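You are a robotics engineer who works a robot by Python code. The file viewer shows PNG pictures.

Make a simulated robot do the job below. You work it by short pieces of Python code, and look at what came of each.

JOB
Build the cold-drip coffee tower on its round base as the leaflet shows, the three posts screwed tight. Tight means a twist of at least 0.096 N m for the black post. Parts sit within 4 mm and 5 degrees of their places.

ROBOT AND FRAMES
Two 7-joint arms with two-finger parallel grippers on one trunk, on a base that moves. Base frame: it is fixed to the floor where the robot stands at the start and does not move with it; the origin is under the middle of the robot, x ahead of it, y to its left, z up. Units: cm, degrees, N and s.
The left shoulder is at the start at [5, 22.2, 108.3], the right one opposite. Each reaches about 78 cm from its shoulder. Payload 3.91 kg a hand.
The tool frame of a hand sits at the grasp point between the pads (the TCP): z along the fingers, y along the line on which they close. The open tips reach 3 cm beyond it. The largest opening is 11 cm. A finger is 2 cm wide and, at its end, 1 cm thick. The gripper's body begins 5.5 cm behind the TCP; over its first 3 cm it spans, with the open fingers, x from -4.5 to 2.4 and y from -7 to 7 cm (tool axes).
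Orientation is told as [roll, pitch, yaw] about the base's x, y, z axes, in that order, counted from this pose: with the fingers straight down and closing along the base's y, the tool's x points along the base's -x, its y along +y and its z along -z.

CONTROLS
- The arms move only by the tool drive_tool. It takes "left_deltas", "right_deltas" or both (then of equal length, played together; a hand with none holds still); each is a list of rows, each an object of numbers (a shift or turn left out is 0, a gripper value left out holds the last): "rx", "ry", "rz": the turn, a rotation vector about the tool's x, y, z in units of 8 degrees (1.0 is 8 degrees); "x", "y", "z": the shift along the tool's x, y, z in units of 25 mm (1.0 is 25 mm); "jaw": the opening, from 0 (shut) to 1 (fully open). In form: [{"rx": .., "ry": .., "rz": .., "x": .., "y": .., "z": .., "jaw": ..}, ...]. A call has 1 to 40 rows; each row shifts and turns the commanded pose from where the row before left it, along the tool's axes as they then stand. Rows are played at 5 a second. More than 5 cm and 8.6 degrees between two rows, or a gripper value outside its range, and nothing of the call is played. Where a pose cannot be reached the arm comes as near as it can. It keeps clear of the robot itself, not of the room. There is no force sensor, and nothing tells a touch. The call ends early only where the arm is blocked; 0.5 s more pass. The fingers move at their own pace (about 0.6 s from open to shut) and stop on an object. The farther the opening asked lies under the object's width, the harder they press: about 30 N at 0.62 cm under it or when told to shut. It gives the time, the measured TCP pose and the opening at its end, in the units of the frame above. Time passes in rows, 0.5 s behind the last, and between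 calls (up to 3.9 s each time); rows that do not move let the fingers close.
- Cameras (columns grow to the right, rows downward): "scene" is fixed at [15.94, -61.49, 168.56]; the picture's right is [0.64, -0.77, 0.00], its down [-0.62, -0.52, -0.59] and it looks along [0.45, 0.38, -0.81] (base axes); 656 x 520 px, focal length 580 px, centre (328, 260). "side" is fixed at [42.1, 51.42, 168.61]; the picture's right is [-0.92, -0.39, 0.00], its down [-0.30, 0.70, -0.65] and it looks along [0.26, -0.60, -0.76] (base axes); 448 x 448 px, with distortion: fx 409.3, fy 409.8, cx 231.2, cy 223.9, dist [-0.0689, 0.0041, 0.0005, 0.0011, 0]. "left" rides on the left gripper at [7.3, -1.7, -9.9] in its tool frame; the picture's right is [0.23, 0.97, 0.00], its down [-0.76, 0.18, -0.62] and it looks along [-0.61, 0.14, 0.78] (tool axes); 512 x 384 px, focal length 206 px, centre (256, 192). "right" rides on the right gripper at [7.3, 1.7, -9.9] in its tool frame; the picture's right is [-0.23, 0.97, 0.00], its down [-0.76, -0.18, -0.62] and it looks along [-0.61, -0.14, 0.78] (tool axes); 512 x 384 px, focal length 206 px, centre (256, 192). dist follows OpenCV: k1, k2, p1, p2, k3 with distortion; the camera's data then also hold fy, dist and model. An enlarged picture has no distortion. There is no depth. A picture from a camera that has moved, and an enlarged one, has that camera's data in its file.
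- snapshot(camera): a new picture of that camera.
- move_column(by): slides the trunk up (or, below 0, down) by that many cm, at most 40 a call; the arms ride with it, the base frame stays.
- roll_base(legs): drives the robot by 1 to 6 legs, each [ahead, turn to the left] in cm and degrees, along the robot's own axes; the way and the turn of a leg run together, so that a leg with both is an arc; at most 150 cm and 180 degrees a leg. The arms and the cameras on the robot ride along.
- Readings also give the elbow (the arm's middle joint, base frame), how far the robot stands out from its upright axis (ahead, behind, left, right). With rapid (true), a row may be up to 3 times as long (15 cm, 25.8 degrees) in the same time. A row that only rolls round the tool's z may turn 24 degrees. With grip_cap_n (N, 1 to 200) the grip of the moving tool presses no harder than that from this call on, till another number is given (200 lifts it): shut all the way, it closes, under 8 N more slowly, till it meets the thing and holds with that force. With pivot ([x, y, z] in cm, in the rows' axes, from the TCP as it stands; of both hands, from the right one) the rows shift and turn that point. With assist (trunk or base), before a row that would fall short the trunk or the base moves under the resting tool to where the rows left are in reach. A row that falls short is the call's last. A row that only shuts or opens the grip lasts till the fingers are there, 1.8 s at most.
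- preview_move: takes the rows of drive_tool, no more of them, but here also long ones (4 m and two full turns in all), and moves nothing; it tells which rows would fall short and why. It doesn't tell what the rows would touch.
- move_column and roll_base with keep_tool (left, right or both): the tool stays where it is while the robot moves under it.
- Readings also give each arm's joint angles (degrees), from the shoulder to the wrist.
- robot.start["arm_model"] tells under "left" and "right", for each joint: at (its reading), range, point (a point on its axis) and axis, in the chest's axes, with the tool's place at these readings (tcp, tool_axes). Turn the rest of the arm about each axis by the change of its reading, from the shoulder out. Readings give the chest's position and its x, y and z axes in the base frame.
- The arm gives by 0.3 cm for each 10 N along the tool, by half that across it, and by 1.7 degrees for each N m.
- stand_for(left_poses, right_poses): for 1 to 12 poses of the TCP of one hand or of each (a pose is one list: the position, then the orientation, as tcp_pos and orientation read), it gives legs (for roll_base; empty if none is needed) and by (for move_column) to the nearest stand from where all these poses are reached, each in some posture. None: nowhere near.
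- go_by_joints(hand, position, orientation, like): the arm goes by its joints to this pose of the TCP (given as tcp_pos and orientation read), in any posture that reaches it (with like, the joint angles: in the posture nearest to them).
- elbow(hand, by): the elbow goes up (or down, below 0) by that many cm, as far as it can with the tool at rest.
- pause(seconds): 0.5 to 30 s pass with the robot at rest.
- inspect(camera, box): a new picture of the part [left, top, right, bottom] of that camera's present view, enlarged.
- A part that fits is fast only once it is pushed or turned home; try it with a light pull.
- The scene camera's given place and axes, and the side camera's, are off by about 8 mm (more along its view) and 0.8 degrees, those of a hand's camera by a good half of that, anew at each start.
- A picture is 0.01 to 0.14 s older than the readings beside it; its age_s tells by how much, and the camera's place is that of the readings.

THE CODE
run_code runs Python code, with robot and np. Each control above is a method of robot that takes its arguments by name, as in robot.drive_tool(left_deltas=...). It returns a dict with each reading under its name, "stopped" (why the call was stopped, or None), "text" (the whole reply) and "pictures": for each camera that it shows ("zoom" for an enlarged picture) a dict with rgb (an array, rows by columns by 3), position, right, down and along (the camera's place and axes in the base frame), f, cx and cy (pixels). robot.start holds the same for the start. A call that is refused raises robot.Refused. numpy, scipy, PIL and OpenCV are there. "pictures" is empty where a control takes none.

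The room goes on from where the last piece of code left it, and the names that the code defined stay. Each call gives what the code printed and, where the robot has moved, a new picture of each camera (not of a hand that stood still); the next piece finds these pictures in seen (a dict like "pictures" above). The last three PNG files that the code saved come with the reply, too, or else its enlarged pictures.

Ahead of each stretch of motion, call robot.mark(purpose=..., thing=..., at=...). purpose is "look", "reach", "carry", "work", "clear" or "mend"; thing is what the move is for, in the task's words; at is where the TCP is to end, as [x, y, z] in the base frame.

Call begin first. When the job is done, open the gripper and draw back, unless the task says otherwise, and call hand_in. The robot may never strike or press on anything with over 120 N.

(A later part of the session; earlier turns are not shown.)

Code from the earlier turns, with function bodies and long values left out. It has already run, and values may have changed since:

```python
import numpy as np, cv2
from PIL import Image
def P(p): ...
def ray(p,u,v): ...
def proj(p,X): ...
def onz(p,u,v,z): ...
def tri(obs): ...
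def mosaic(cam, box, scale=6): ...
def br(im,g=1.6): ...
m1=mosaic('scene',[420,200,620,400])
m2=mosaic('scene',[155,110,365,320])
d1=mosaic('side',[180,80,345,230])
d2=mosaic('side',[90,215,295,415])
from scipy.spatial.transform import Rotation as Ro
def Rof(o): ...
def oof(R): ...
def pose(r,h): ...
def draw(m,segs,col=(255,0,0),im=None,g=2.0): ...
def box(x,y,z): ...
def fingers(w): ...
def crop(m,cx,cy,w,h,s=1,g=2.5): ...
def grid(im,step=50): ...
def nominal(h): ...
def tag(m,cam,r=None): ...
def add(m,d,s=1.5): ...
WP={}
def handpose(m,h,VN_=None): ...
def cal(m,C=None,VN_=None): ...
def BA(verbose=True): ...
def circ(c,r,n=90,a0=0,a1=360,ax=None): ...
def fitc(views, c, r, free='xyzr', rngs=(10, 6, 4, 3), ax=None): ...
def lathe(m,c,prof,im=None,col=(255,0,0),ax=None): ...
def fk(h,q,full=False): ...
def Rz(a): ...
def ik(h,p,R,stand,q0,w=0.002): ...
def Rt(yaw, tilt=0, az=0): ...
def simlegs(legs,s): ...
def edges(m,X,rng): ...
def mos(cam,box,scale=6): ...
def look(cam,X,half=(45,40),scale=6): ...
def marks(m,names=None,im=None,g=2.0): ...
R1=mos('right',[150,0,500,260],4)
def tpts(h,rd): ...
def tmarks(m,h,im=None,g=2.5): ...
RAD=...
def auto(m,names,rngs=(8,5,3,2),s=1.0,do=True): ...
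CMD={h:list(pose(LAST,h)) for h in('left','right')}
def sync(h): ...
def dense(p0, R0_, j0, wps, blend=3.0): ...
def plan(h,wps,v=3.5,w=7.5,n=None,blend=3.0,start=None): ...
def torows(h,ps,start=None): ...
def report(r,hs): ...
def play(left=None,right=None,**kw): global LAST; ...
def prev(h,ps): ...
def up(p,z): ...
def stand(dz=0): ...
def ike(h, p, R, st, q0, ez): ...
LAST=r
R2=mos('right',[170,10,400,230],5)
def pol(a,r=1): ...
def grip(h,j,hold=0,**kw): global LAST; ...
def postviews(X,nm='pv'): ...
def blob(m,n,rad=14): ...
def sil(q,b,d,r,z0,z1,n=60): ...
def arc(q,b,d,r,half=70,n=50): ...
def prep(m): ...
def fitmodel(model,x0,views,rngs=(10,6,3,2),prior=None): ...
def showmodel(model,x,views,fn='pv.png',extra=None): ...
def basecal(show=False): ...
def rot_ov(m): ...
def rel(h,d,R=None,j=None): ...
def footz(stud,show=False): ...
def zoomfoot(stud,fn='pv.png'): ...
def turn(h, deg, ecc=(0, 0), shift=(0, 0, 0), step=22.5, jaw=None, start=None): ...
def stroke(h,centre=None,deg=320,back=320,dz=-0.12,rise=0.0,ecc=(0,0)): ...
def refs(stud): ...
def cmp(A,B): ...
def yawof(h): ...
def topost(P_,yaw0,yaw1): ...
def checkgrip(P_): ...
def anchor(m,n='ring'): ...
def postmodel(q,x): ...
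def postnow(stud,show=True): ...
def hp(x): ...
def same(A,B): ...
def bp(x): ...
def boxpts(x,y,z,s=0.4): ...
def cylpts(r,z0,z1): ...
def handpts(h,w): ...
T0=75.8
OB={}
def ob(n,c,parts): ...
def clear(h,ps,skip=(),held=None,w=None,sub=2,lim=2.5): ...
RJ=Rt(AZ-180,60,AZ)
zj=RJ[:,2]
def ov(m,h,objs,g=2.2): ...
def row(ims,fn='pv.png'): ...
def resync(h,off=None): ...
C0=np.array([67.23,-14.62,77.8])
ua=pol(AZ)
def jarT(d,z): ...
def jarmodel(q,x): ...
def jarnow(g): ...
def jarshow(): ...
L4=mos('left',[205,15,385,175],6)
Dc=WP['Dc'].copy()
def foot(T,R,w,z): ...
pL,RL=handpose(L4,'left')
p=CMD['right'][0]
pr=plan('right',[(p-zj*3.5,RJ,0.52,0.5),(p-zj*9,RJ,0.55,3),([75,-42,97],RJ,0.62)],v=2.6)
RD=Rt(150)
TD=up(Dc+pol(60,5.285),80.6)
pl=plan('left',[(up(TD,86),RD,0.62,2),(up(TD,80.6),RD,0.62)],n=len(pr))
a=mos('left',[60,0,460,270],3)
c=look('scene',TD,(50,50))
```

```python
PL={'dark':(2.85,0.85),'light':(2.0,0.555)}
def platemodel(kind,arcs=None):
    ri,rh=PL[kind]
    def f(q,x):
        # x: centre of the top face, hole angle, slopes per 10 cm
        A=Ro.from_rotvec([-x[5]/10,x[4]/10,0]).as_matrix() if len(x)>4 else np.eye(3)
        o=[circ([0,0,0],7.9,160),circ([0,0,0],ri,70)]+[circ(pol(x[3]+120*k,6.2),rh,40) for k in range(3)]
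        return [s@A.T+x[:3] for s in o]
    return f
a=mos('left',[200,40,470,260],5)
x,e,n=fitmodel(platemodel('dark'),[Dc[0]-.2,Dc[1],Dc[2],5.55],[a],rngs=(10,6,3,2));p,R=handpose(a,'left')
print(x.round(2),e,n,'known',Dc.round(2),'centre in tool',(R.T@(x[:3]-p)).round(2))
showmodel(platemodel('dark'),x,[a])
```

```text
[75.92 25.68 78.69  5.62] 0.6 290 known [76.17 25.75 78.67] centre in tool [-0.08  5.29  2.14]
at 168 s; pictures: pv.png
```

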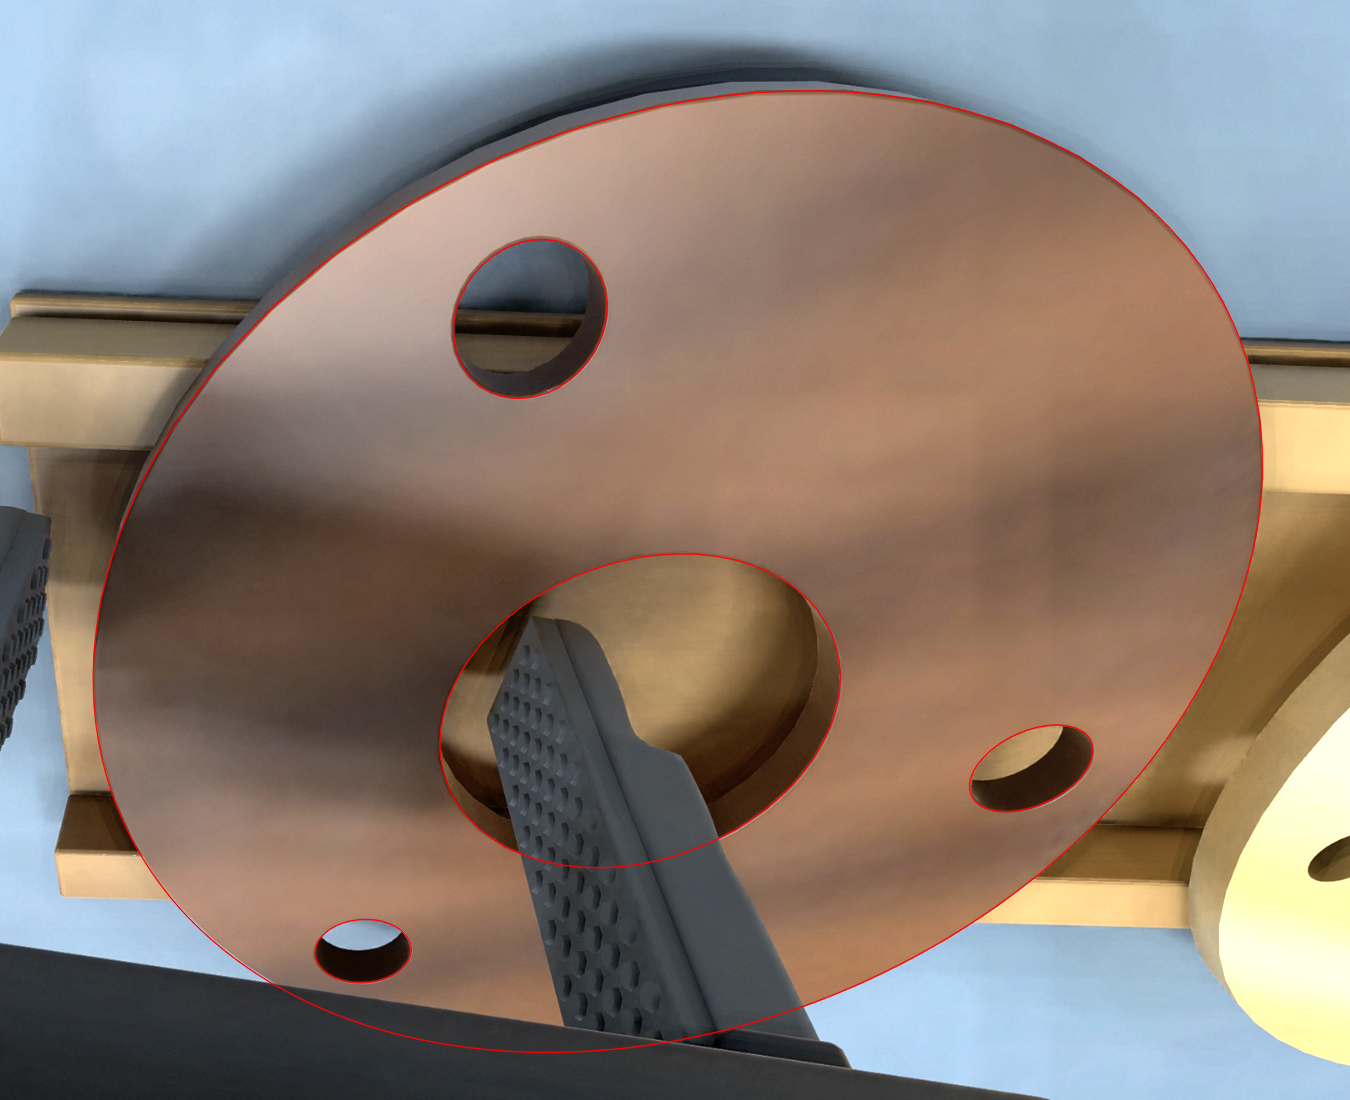

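```python
p=CMD['left'][0]+RD@[-.05,0,0]
r=play(left=[(p+[0,0,-.2],RD,.58),(p+[0,0,-.4],RD,.55)])
grip('left',0.0)
a=mos('left',[200,40,470,260],5)
x,e,n=fitmodel(platemodel('dark'),[Dc[0]-.2,Dc[1],Dc[2],5.55],[a],rngs=(10,6,3,2));p,R=handpose(a,'left')
cT=R.T@(x[:3]-p);aT=x[3]-oof(R)[2];print(x.round(2),e,'centre in tool',cT.round(2),'hole angle - yaw',round(aT,2))
PA=-19.35
def plateT(zc,cT,aT,c=C0):
    yaw=PA-aT;R=Rt(yaw);return up(c,zc)-R@cT,R
Th,Rh=plateT(104.3,cT,aT);print(Th,oof(Rh))
held=np.vstack([circ(cT+[0,0,z],r_,80) for z in(0,.8) for r_ in(7.9,5,2.85)])
p=CMD['left'][0].copy();off=p-pose(LAST,'left')[0]
pl=plan('left',[(p+[0,0,5],RD,None,2),([76,21,103],Rt(143),None,10),(up(Th,108.5)+[0.6,5,0],Rh,None,3),(Th+[0,0,0.2],Rh)],v=3.0)
del OB['dark'];clear('left',pl,held=held,w=5.2);prev('left',pl+[(Th-[0,0,15.3],Rh,0.)])
```

```text
left t 168.3 pos [78.71 30.11 80.29] ori [0.2, -0.1, 150.1] w 6.1 err [-0.06 -0.24  0.09] [-0.12  0.19  0.1 ] 
  q [79.3, 55.1, -112.9, 66.3, -82.4, 58.7, -16.5] elbow [54.17, 33.6, 114.1] chest z 118.29
left t 169.3 pos [78.71 30.11 80.29] ori [0.1, -0.1, 150.1] w 5.07 err [-0.06 -0.24  0.09] [-0.04  0.14  0.1 ] 
  q [79.3, 55.1, -112.9, 66.3, -82.4, 58.7, -16.5] elbow [54.17, 33.6, 114.1] chest z 118.29
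[76.01 25.56 78.62  5.68] 0.53 centre in tool [-0.07  5.28  1.68] hole angle - yaw -144.42
[ 71.59121097 -11.63969467 105.97944783] [  0.          0.        125.0747235]
clearances [(('postC', 'held'), (1.65, 21)), (('postA', 'held'), (1.67, 21)), (('postB', 'held'), (1.67, 21)), (('table', 'finger'), (2.04, 0)), (('light', 'held'), (2.25, 0))]
every row is in reach
at 169 s; pictures: scene, left, side, 991_zoom.png, 992_zoom.png, 993_zoom.png
```

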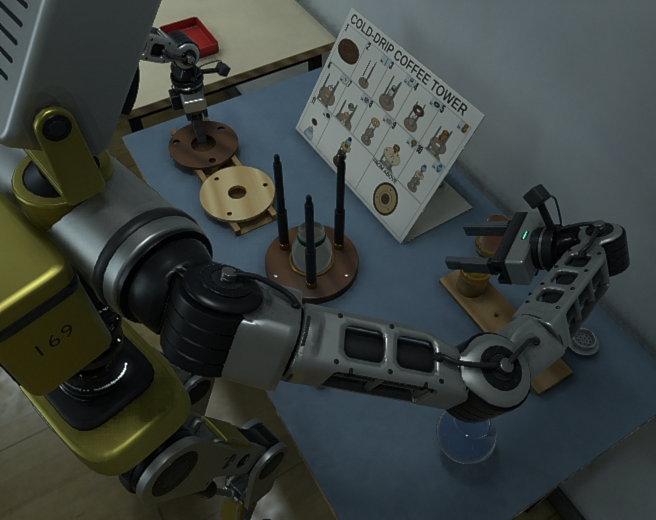

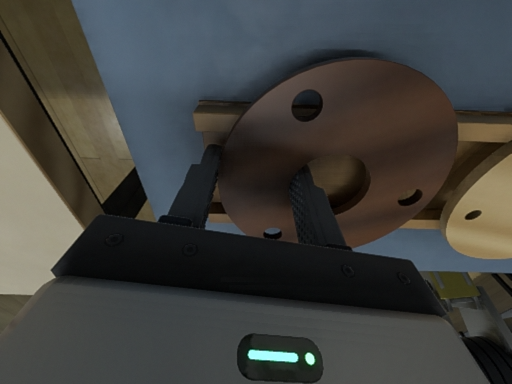

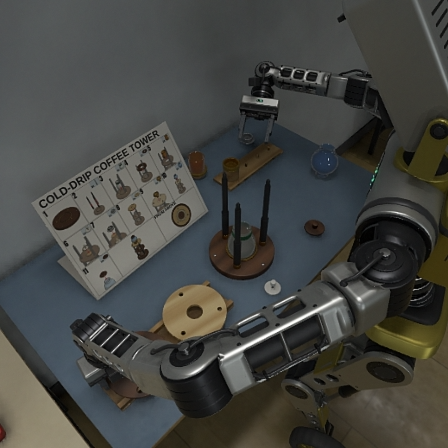

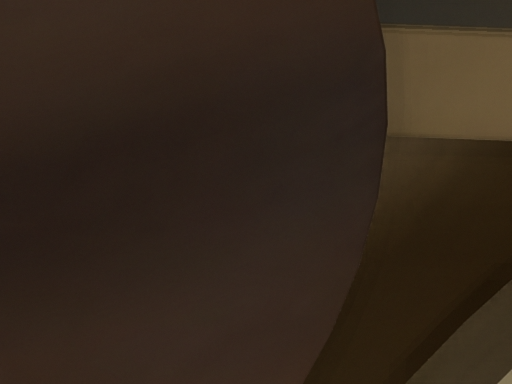

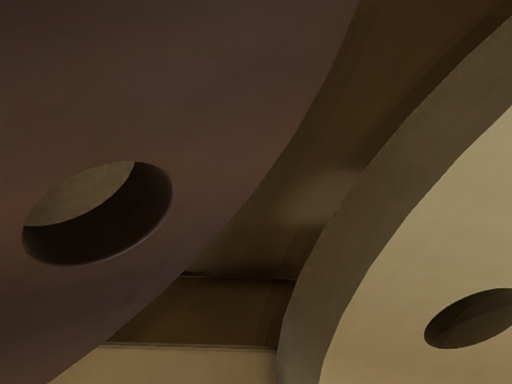

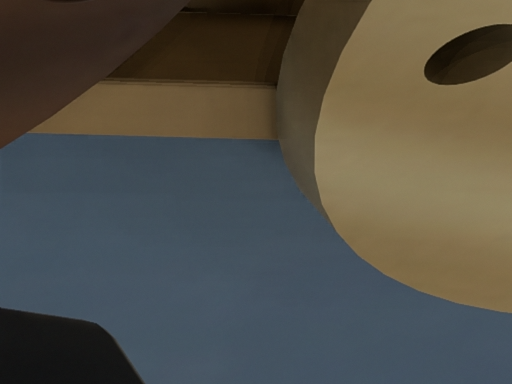

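```python
pl=plan('left',[(p+[0,0,5],RD,None,2),([76,21,104],Rt(143),None,10),(up(Th,109)+[0.6,5,0],Rh,None,3),(Th,Rh)],v=3.0)
robot.mark(purpose='carry',thing='dark plate',at=Th.round(1).tolist())
r=play(left=pl+[pl[-1]])
def platenow(kind,cT,aT,rngs=(10,6,3,2),box=[190,30,480,270]):
    a=mos('left',box,5);p,R=handpose(a,'left');c=p+R@cT
    x,e,n=fitmodel(platemodel(kind),[*c,aT+oof(R)[2],0,0],[a],rngs=rngs)
    print('hand cam: plate',x.round(2),e,'in tool',(R.T@(x[:3]-p)).round(2),round(x[3]-oof(R)[2],2))
    s=look('scene',x[:3],(75,70));d=look('side',x[:3],(55,50))
    y,e,n=fitmodel(platemodel(kind),x,[s],rngs=(10,6,3,2),prior=np.array([1,1,.01,2,.01,.01]));print('scene: plate',y.round(2),e,'centre err',(y[:2]-C0[:2]).round(2),'angle err',round(y[3]-PA,2))
    ex=[circ(up(WP['s'+k],z),r_) for k in'ABC' for r_,z in((.3,102.2),(.7,100.4))]
    a2=crop(a,a['rgb'].shape[1]/2,a['rgb'].shape[0]/2,a['rgb'].shape[1],a['rgb'].shape[0],0.7)
    row([draw(cal(m),ex,(0,255,0),draw(cal(m),platemodel(kind)(None,z),g=2.5)) for m,z in((a2,x),(s,y))])
    return x,y,a,s,d
x,y,a,s,d=platenow('dark',cT,aT)
```

```text
left t 174.2 pos [ 71.54 -11.75 106.11] ori [0.0, 0.1, 125.2] w 5.07 err [-0.05 -0.11  0.13] [-0.08 -0.06  0.13] 
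  q [107.0, 14.8, -98.7, 90.4, -73.6, 85.8, 22.1] elbow [63.01, 15.87, 126.82] chest z 118.22
hand cam: plate [ 6.7190e+01 -1.4750e+01  1.0442e+02 -1.9340e+01 -0.0000e+00  2.0000e-02] 0.44 in tool [-0.06  5.28  1.69] -144.54
scene: plate [ 6.7400e+01 -1.4800e+01  1.0442e+02 -1.9230e+01 -3.0000e-02  2.0000e-02] 0.21 centre err [ 0.17 -0.18] angle err 0.12
at 174 s; pictures: scene, left, side, pv.png
```

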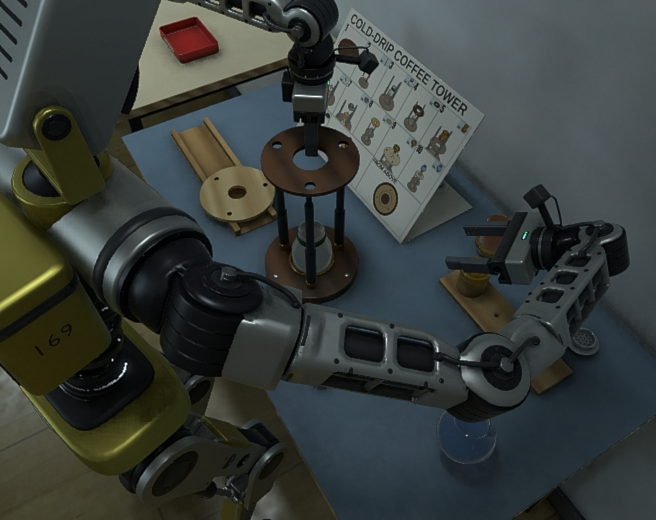

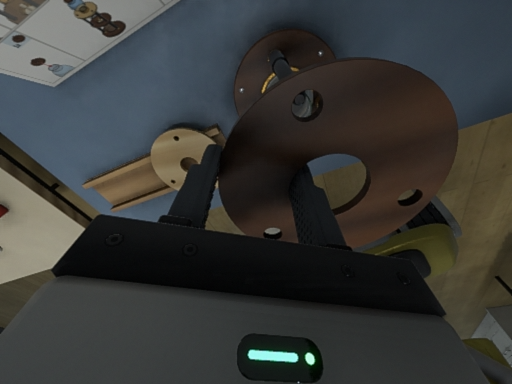

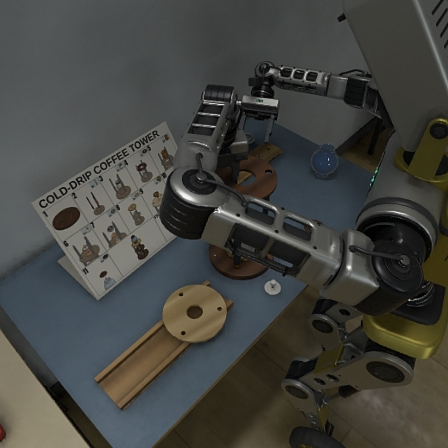

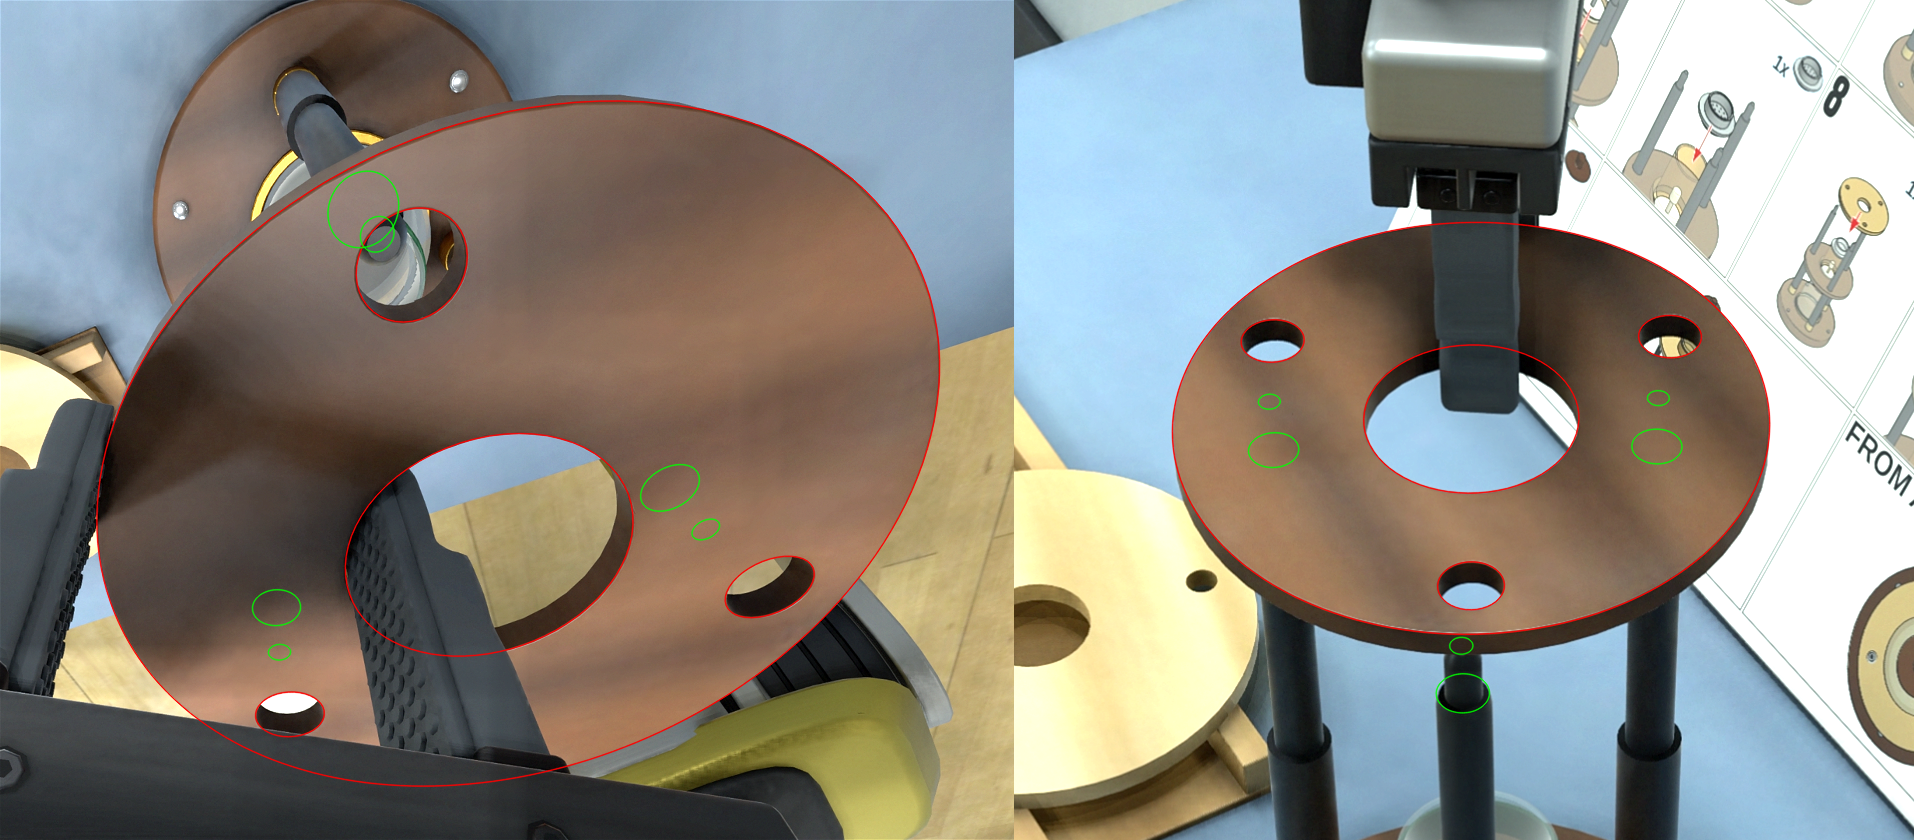

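```python
p=CMD['left'][0]+[-.15,.14,0];z0=p[2]
r=play(left=[(up(p,z0-d),Rh,0.) for d in(.2,.6,1.2,1.9,2.4,2.7)])
def rel_posts(a,s,zt):
    # the posts' tips as each camera sees them
    out={}
    for m in(a,s):
        q=prep(m);o=[]
        for k in'ABC':
            S=WP['s'+k]
            f=lambda q,x:[circ([x[0],x[1],102.2],0.29,40)]
            try:
                x,e,n=fitmodel(f,S[:2]+([-.17,-.02] if m['cam']=='left' else 0),[m],rngs=(6,4,2));o.append((x-S[:2]).round(2))
            except Exception as ex: o.append(None)
        print(m['cam'],o)
x,y,a,s,d=platenow('dark',cT,aT);rel_posts(a,s,102.2)
```

```text
left t 175.8 pos [ 71.41 -11.64 103.4 ] ori [0.0, 0.1, 125.0] w 5.07 err [-0.03 -0.14  0.12] [-0.08 -0.06 -0.07] 
  q [104.6, 15.2, -100.4, 92.1, -76.1, 83.1, 23.1] elbow [63.36, 16.17, 125.47] chest z 118.22
hand cam: plate [ 6.7050e+01 -1.4620e+01  1.0171e+02 -1.9480e+01  0.0000e+00  3.0000e-02] 0.48 in tool [-0.07  5.28  1.69] -144.48
scene: plate [ 6.7210e+01 -1.4670e+01  1.0171e+02 -1.9330e+01 -2.0000e-02  2.0000e-02] 0.24 centre err [-0.02 -0.05] angle err 0.02
left [array([-0.07,  0.03]), array([-0.13, -0.01]), array([-0.1 ,  0.04])]
scene [array([-0.02, -0.02]), array([-0.04, -0.08]), array([-0.02, -0.06])]
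at 176 s; pictures: scene, left, side, pv.png
```

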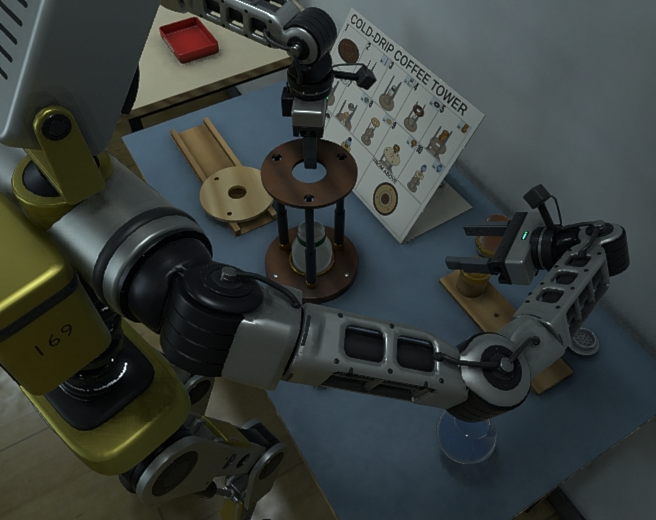

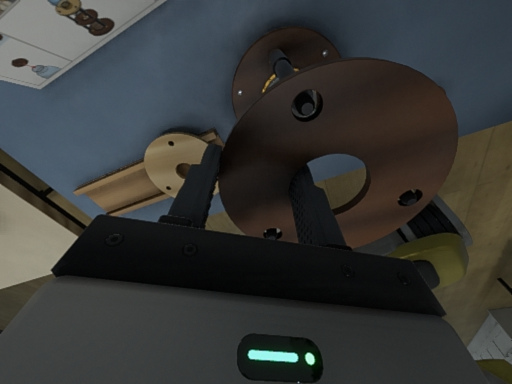

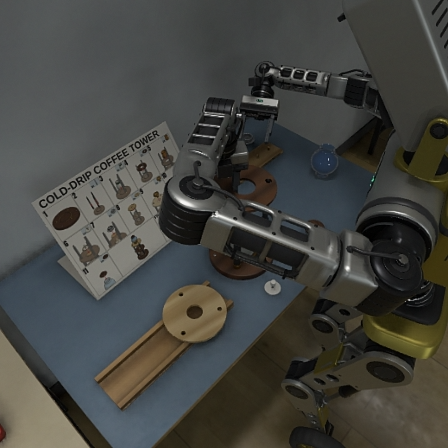

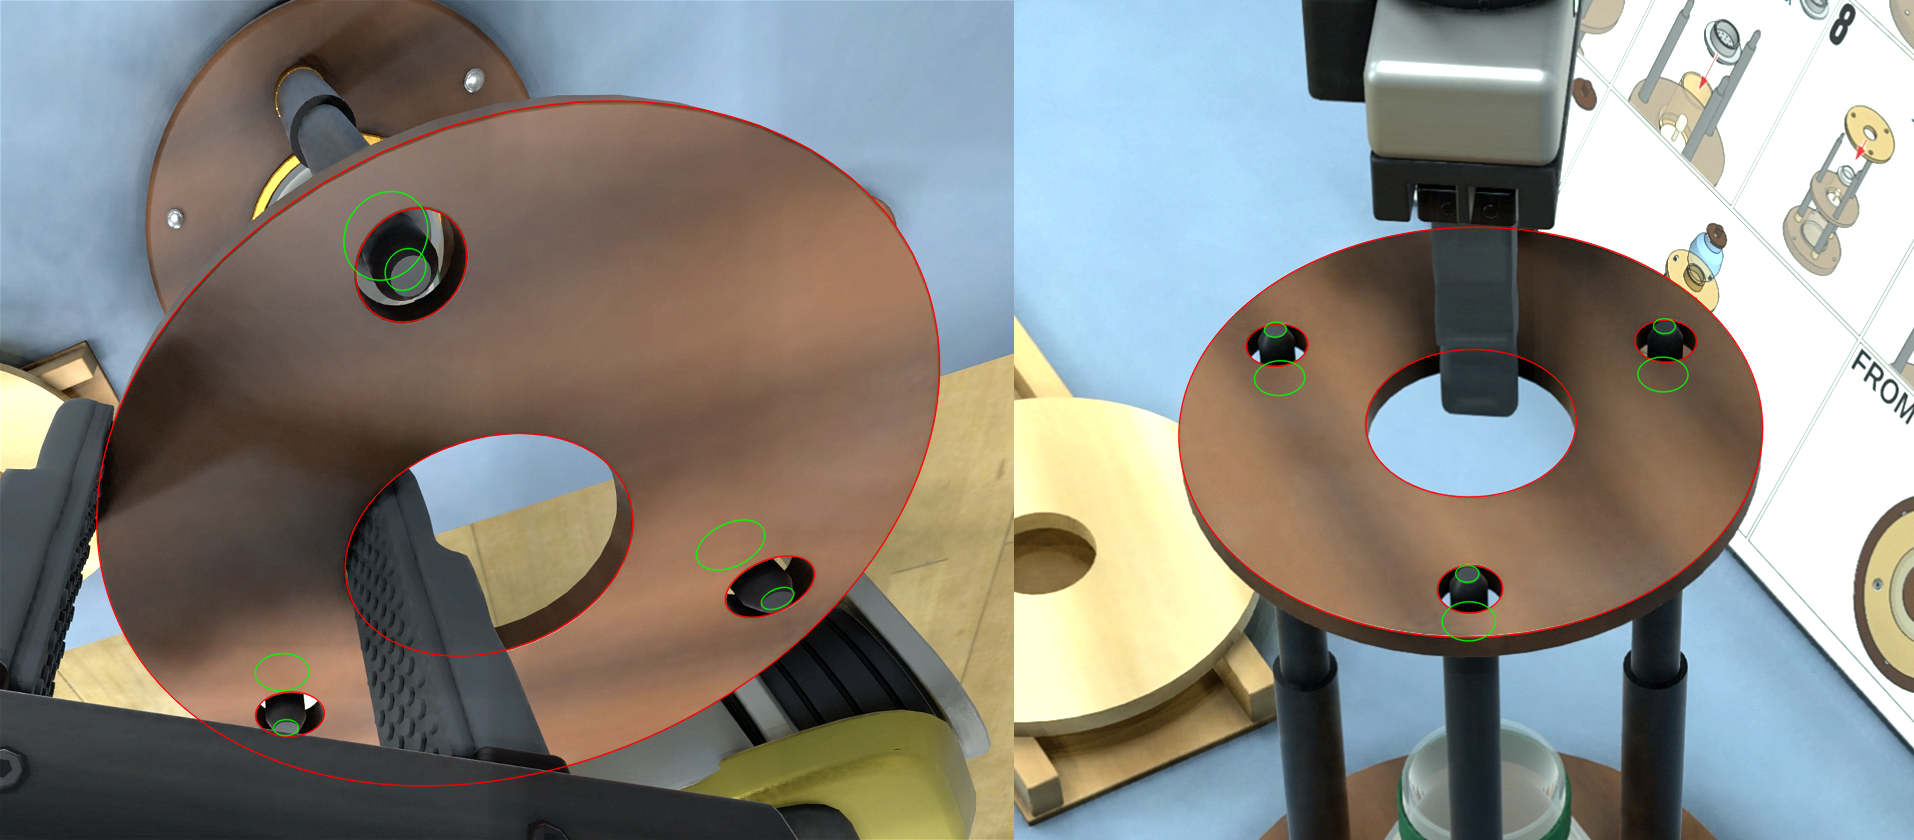

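```python
p=CMD['left'][0]+[.04,.03,0];z0=p[2]
r=play(left=[(up(p,z0-d),Rh,0.) for d in(.2,.45,.7,1.0)])
x,y,a,s,d=platenow('dark',cT,aT)
held=np.zeros((1,3));Te=up(pose(LAST,'left')[0]+[.15,-.03,0],89.1+1.69)
sv=CMD['left'];CMD['left']=[Te,Rh];clear('left',[(Te,Rh,.56)]);CMD['left']=sv
```

```text
left t 176.9 pos [ 71.42 -11.59 102.39] ori [-0.2, 0.2, 125.1] w 5.07 err [-0.06 -0.12  0.11] [-0.05 -0.28  0.03] 
  q [103.6, 15.3, -101.1, 92.5, -77.2, 82.2, 23.3] elbow [63.53, 16.1, 124.98] chest z 118.22
hand cam: plate [ 6.7070e+01 -1.4570e+01  1.0068e+02 -1.9370e+01 -4.0000e-02  2.0000e-02] 0.55 in tool [-0.07  5.28  1.69] -144.47
scene: plate [ 6.7260e+01 -1.4520e+01  1.0069e+02 -1.9320e+01 -4.0000e-02  2.0000e-02] 0.26 centre err [0.03 0.1 ] angle err 0.03
clearances [(('postA', 'bulge'), (0.65, 0)), (('postB', 'wrist'), (0.65, 0)), (('jar', 'finger'), (1.19, 0)), (('postA', 'wrist'), (1.72, 0)), (('postB', 'body'), (1.9, 0)), (('postB', 'cam'), (2.16, 0))]
at 177 s; pictures: scene, left, side, pv.png
```

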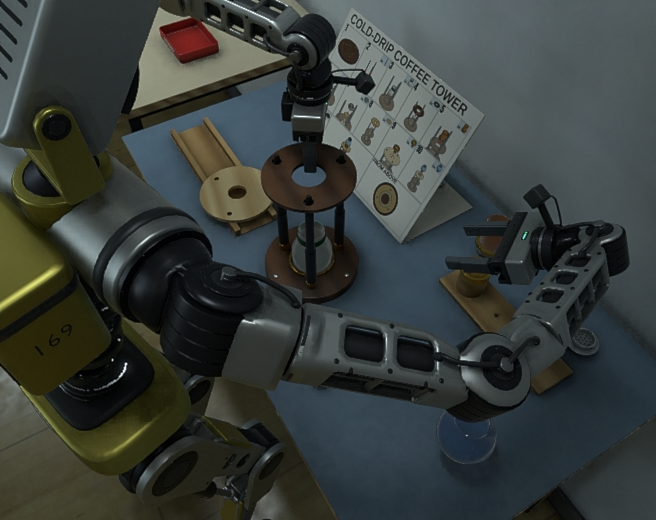

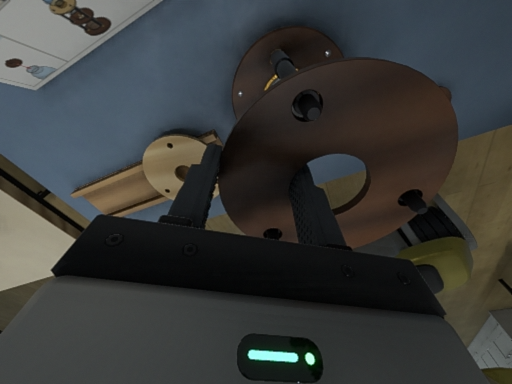

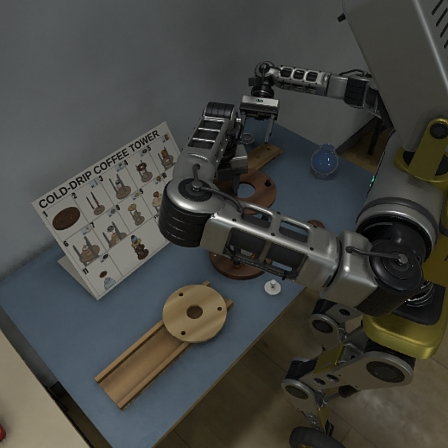

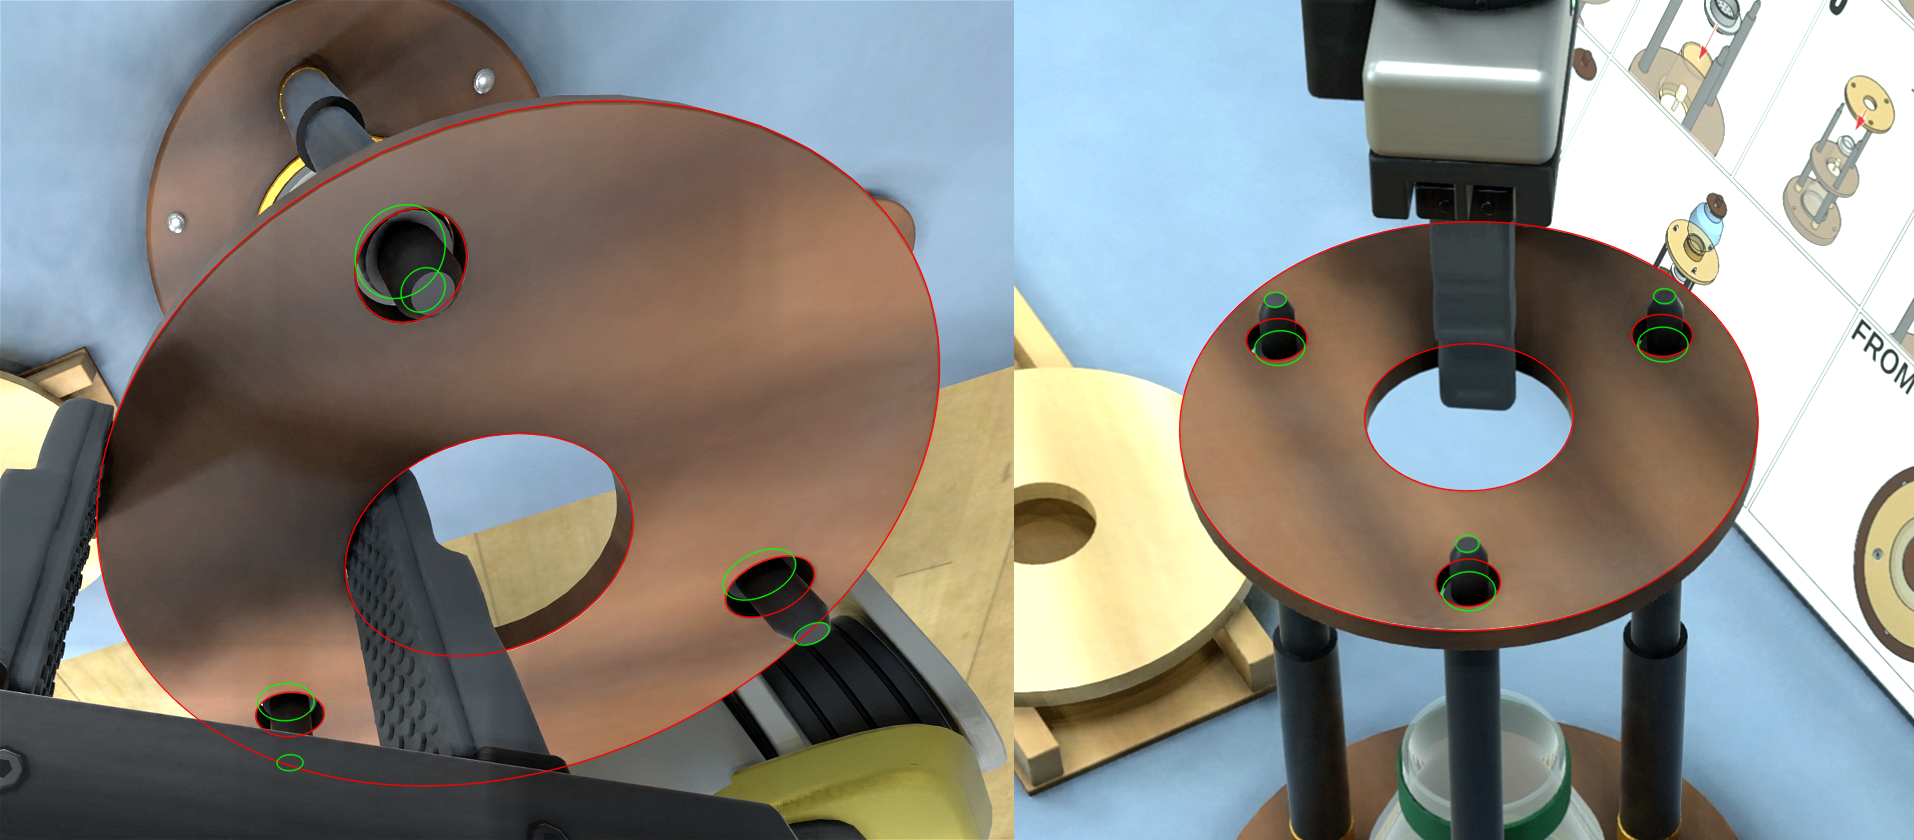

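```python
p=CMD['left'][0]+[-.02,-.06,0]
robot.mark(purpose='carry',thing='dark plate',at=(p-[0,0,11.6]).round(1).tolist())
r=play(left=plan('left',[(p-[0,0,.8],Rh),(p-[0,0,11.1],Rh)],v=1.1,blend=.3))
x,y,a,s,d=platenow('dark',cT,aT)
```

```text
left t 179.8 pos [ 71.45 -11.78  91.21] ori [0.0, 0.0, 125.2] w 5.07 err [-0.01 -0.25  0.03] [0.   0.   0.13] 
  q [93.3, 12.9, -109.4, 90.2, -86.8, 71.3, 24.6] elbow [64.48, 14.85, 119.28] chest z 118.3
hand cam: plate [ 6.709e+01 -1.478e+01  8.953e+01 -1.939e+01  4.000e-02 -2.000e-02] 0.51 in tool [-0.06  5.29  1.68] -144.59
scene: plate [ 6.729e+01 -1.464e+01  8.953e+01 -1.936e+01 -2.000e-02  0.000e+00] 0.3 centre err [ 0.06 -0.02] angle err -0.01
at 180 s; pictures: scene, left, side, pv.png
```

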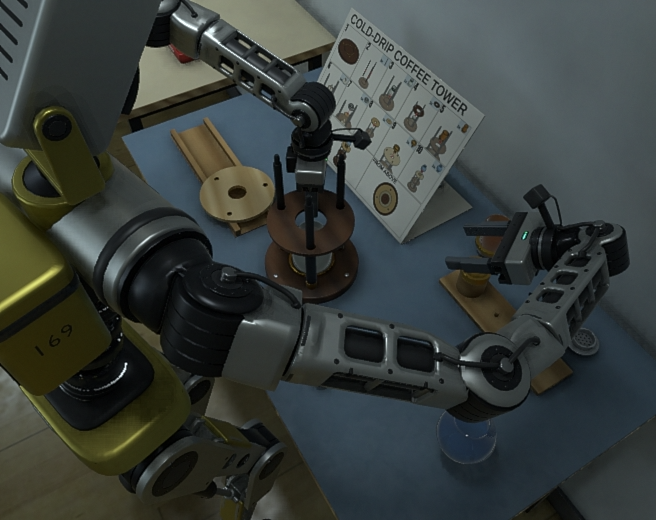

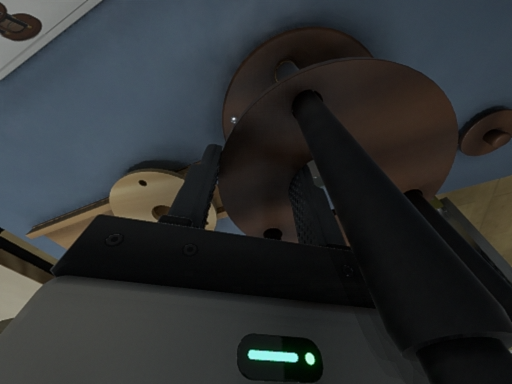

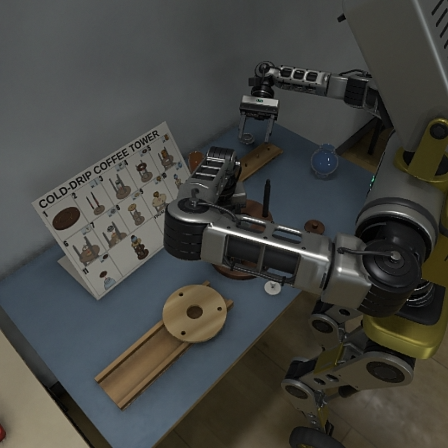

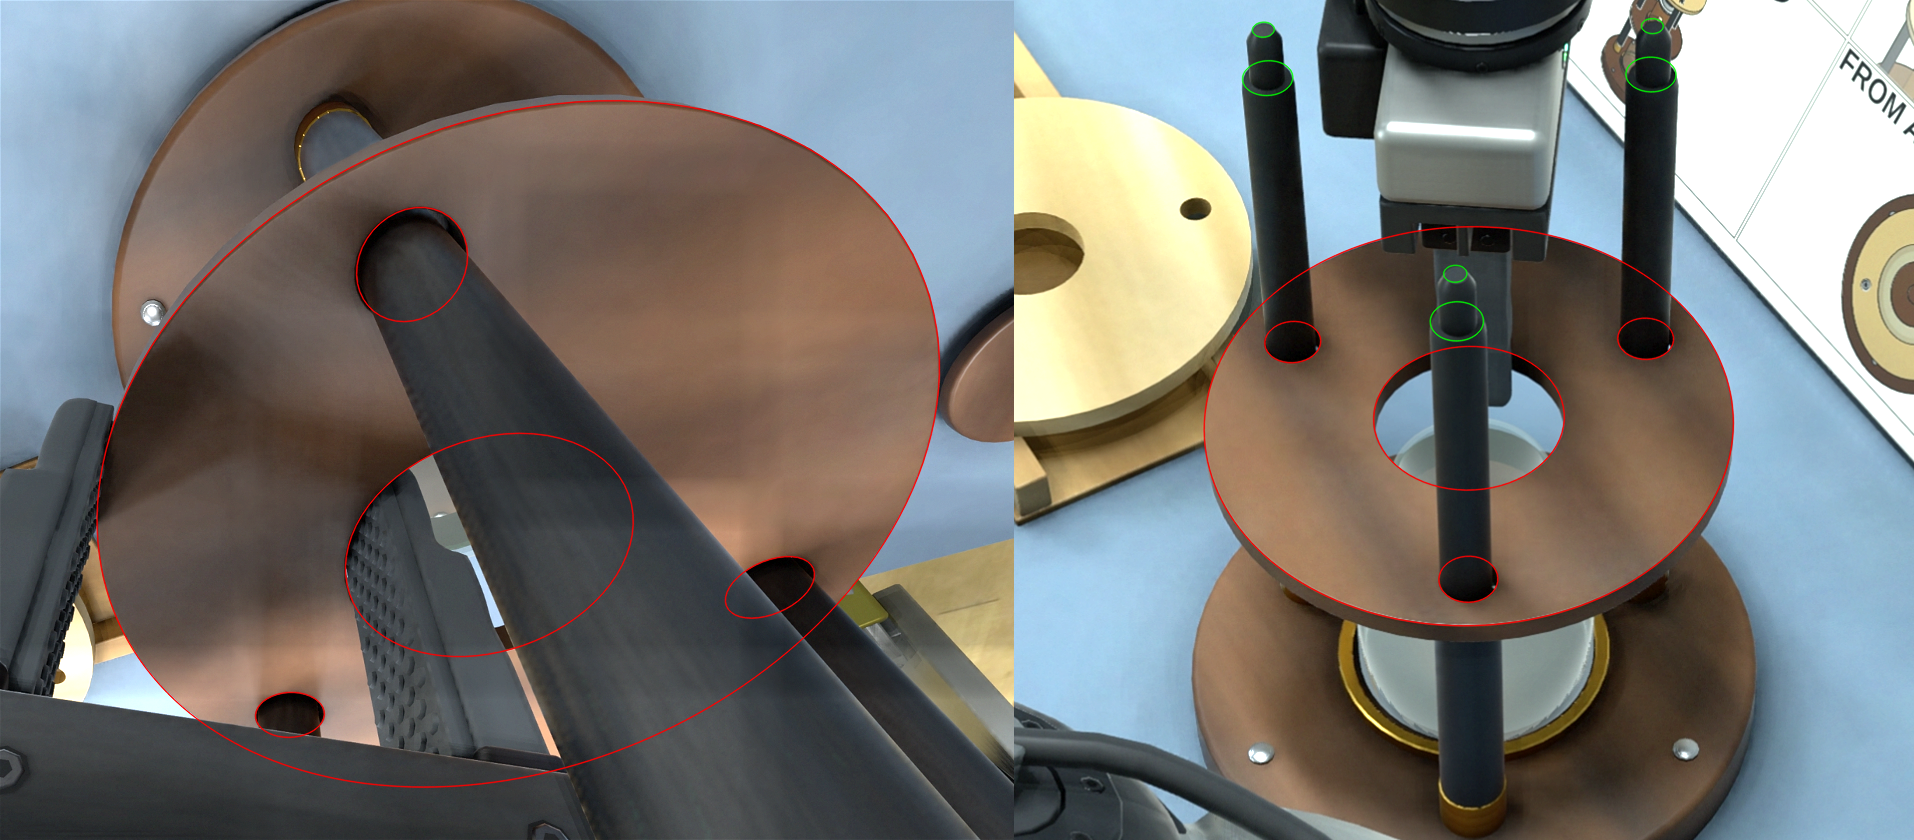

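```python
p=CMD['left'][0].copy()
r=play(left=[(p-[0,0,d],Rh,0.) for d in(.25,.45,.55)])
x,y,a,s,d=platenow('dark',cT,aT)
ims=[];cp=[(2.68,0),(3.3,1.5),(3.3,2.1),(2.68,7.5),(2.47,7.5),(2.47,0.3)]
for m,sc_,w_ in((R2,1.7,300),(m1,1.5,340),(d1,2.5,200)):
    u,v=proj(cal(m),up(WP['cup'],79.5))[0];c=crop(m,u,v,w_,w_,sc_);ims.append(lathe(c,up(WP['cup'],T0),cp))
row(ims,'cup.png');ims=[];fp=[(2.25,0),(2.25,.4),(.72,2.1),(.72,3.35)]
for m,sc_,w_ in((m2,2.8,180),(d2,3.5,140),(R1,2.8,180)):
    u,v=proj(cal(m),up(WP['filt'],77))[0];c=crop(m,u,v,w_,w_,sc_);ims.append(draw(cal(c),[circ(up(WP['filt'],T0+z),r_) for r_,z in fp],g=1.2))
row(ims,'fil.png');print(WP['filt'],WP['cup'])
```

```text
left t 180.6 pos [ 71.52 -11.66  90.89] ori [0.1, 0.0, 125.2] w 5.07 err [ 0.06 -0.13  0.26] [-0.06  0.08  0.13] 
  q [92.8, 12.8, -109.6, 89.9, -87.0, 71.0, 24.5] elbow [64.68, 14.8, 119.08] chest z 118.31
hand cam: plate [ 6.716e+01 -1.465e+01  8.921e+01 -1.939e+01  5.000e-02 -1.000e-02] 0.53 in tool [-0.07  5.29  1.68] -144.59
scene: plate [ 6.718e+01 -1.471e+01  8.921e+01 -1.938e+01  4.000e-02  1.000e-02] 0.34 centre err [-0.05 -0.09] angle err -0.03
[55.16409055 -6.87208756 79.15152022] [ 93.59214059 -39.61775161  83.31095437]
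at 181 s; pictures: scene, left, side, pv.png, cup.png, fil.png
```

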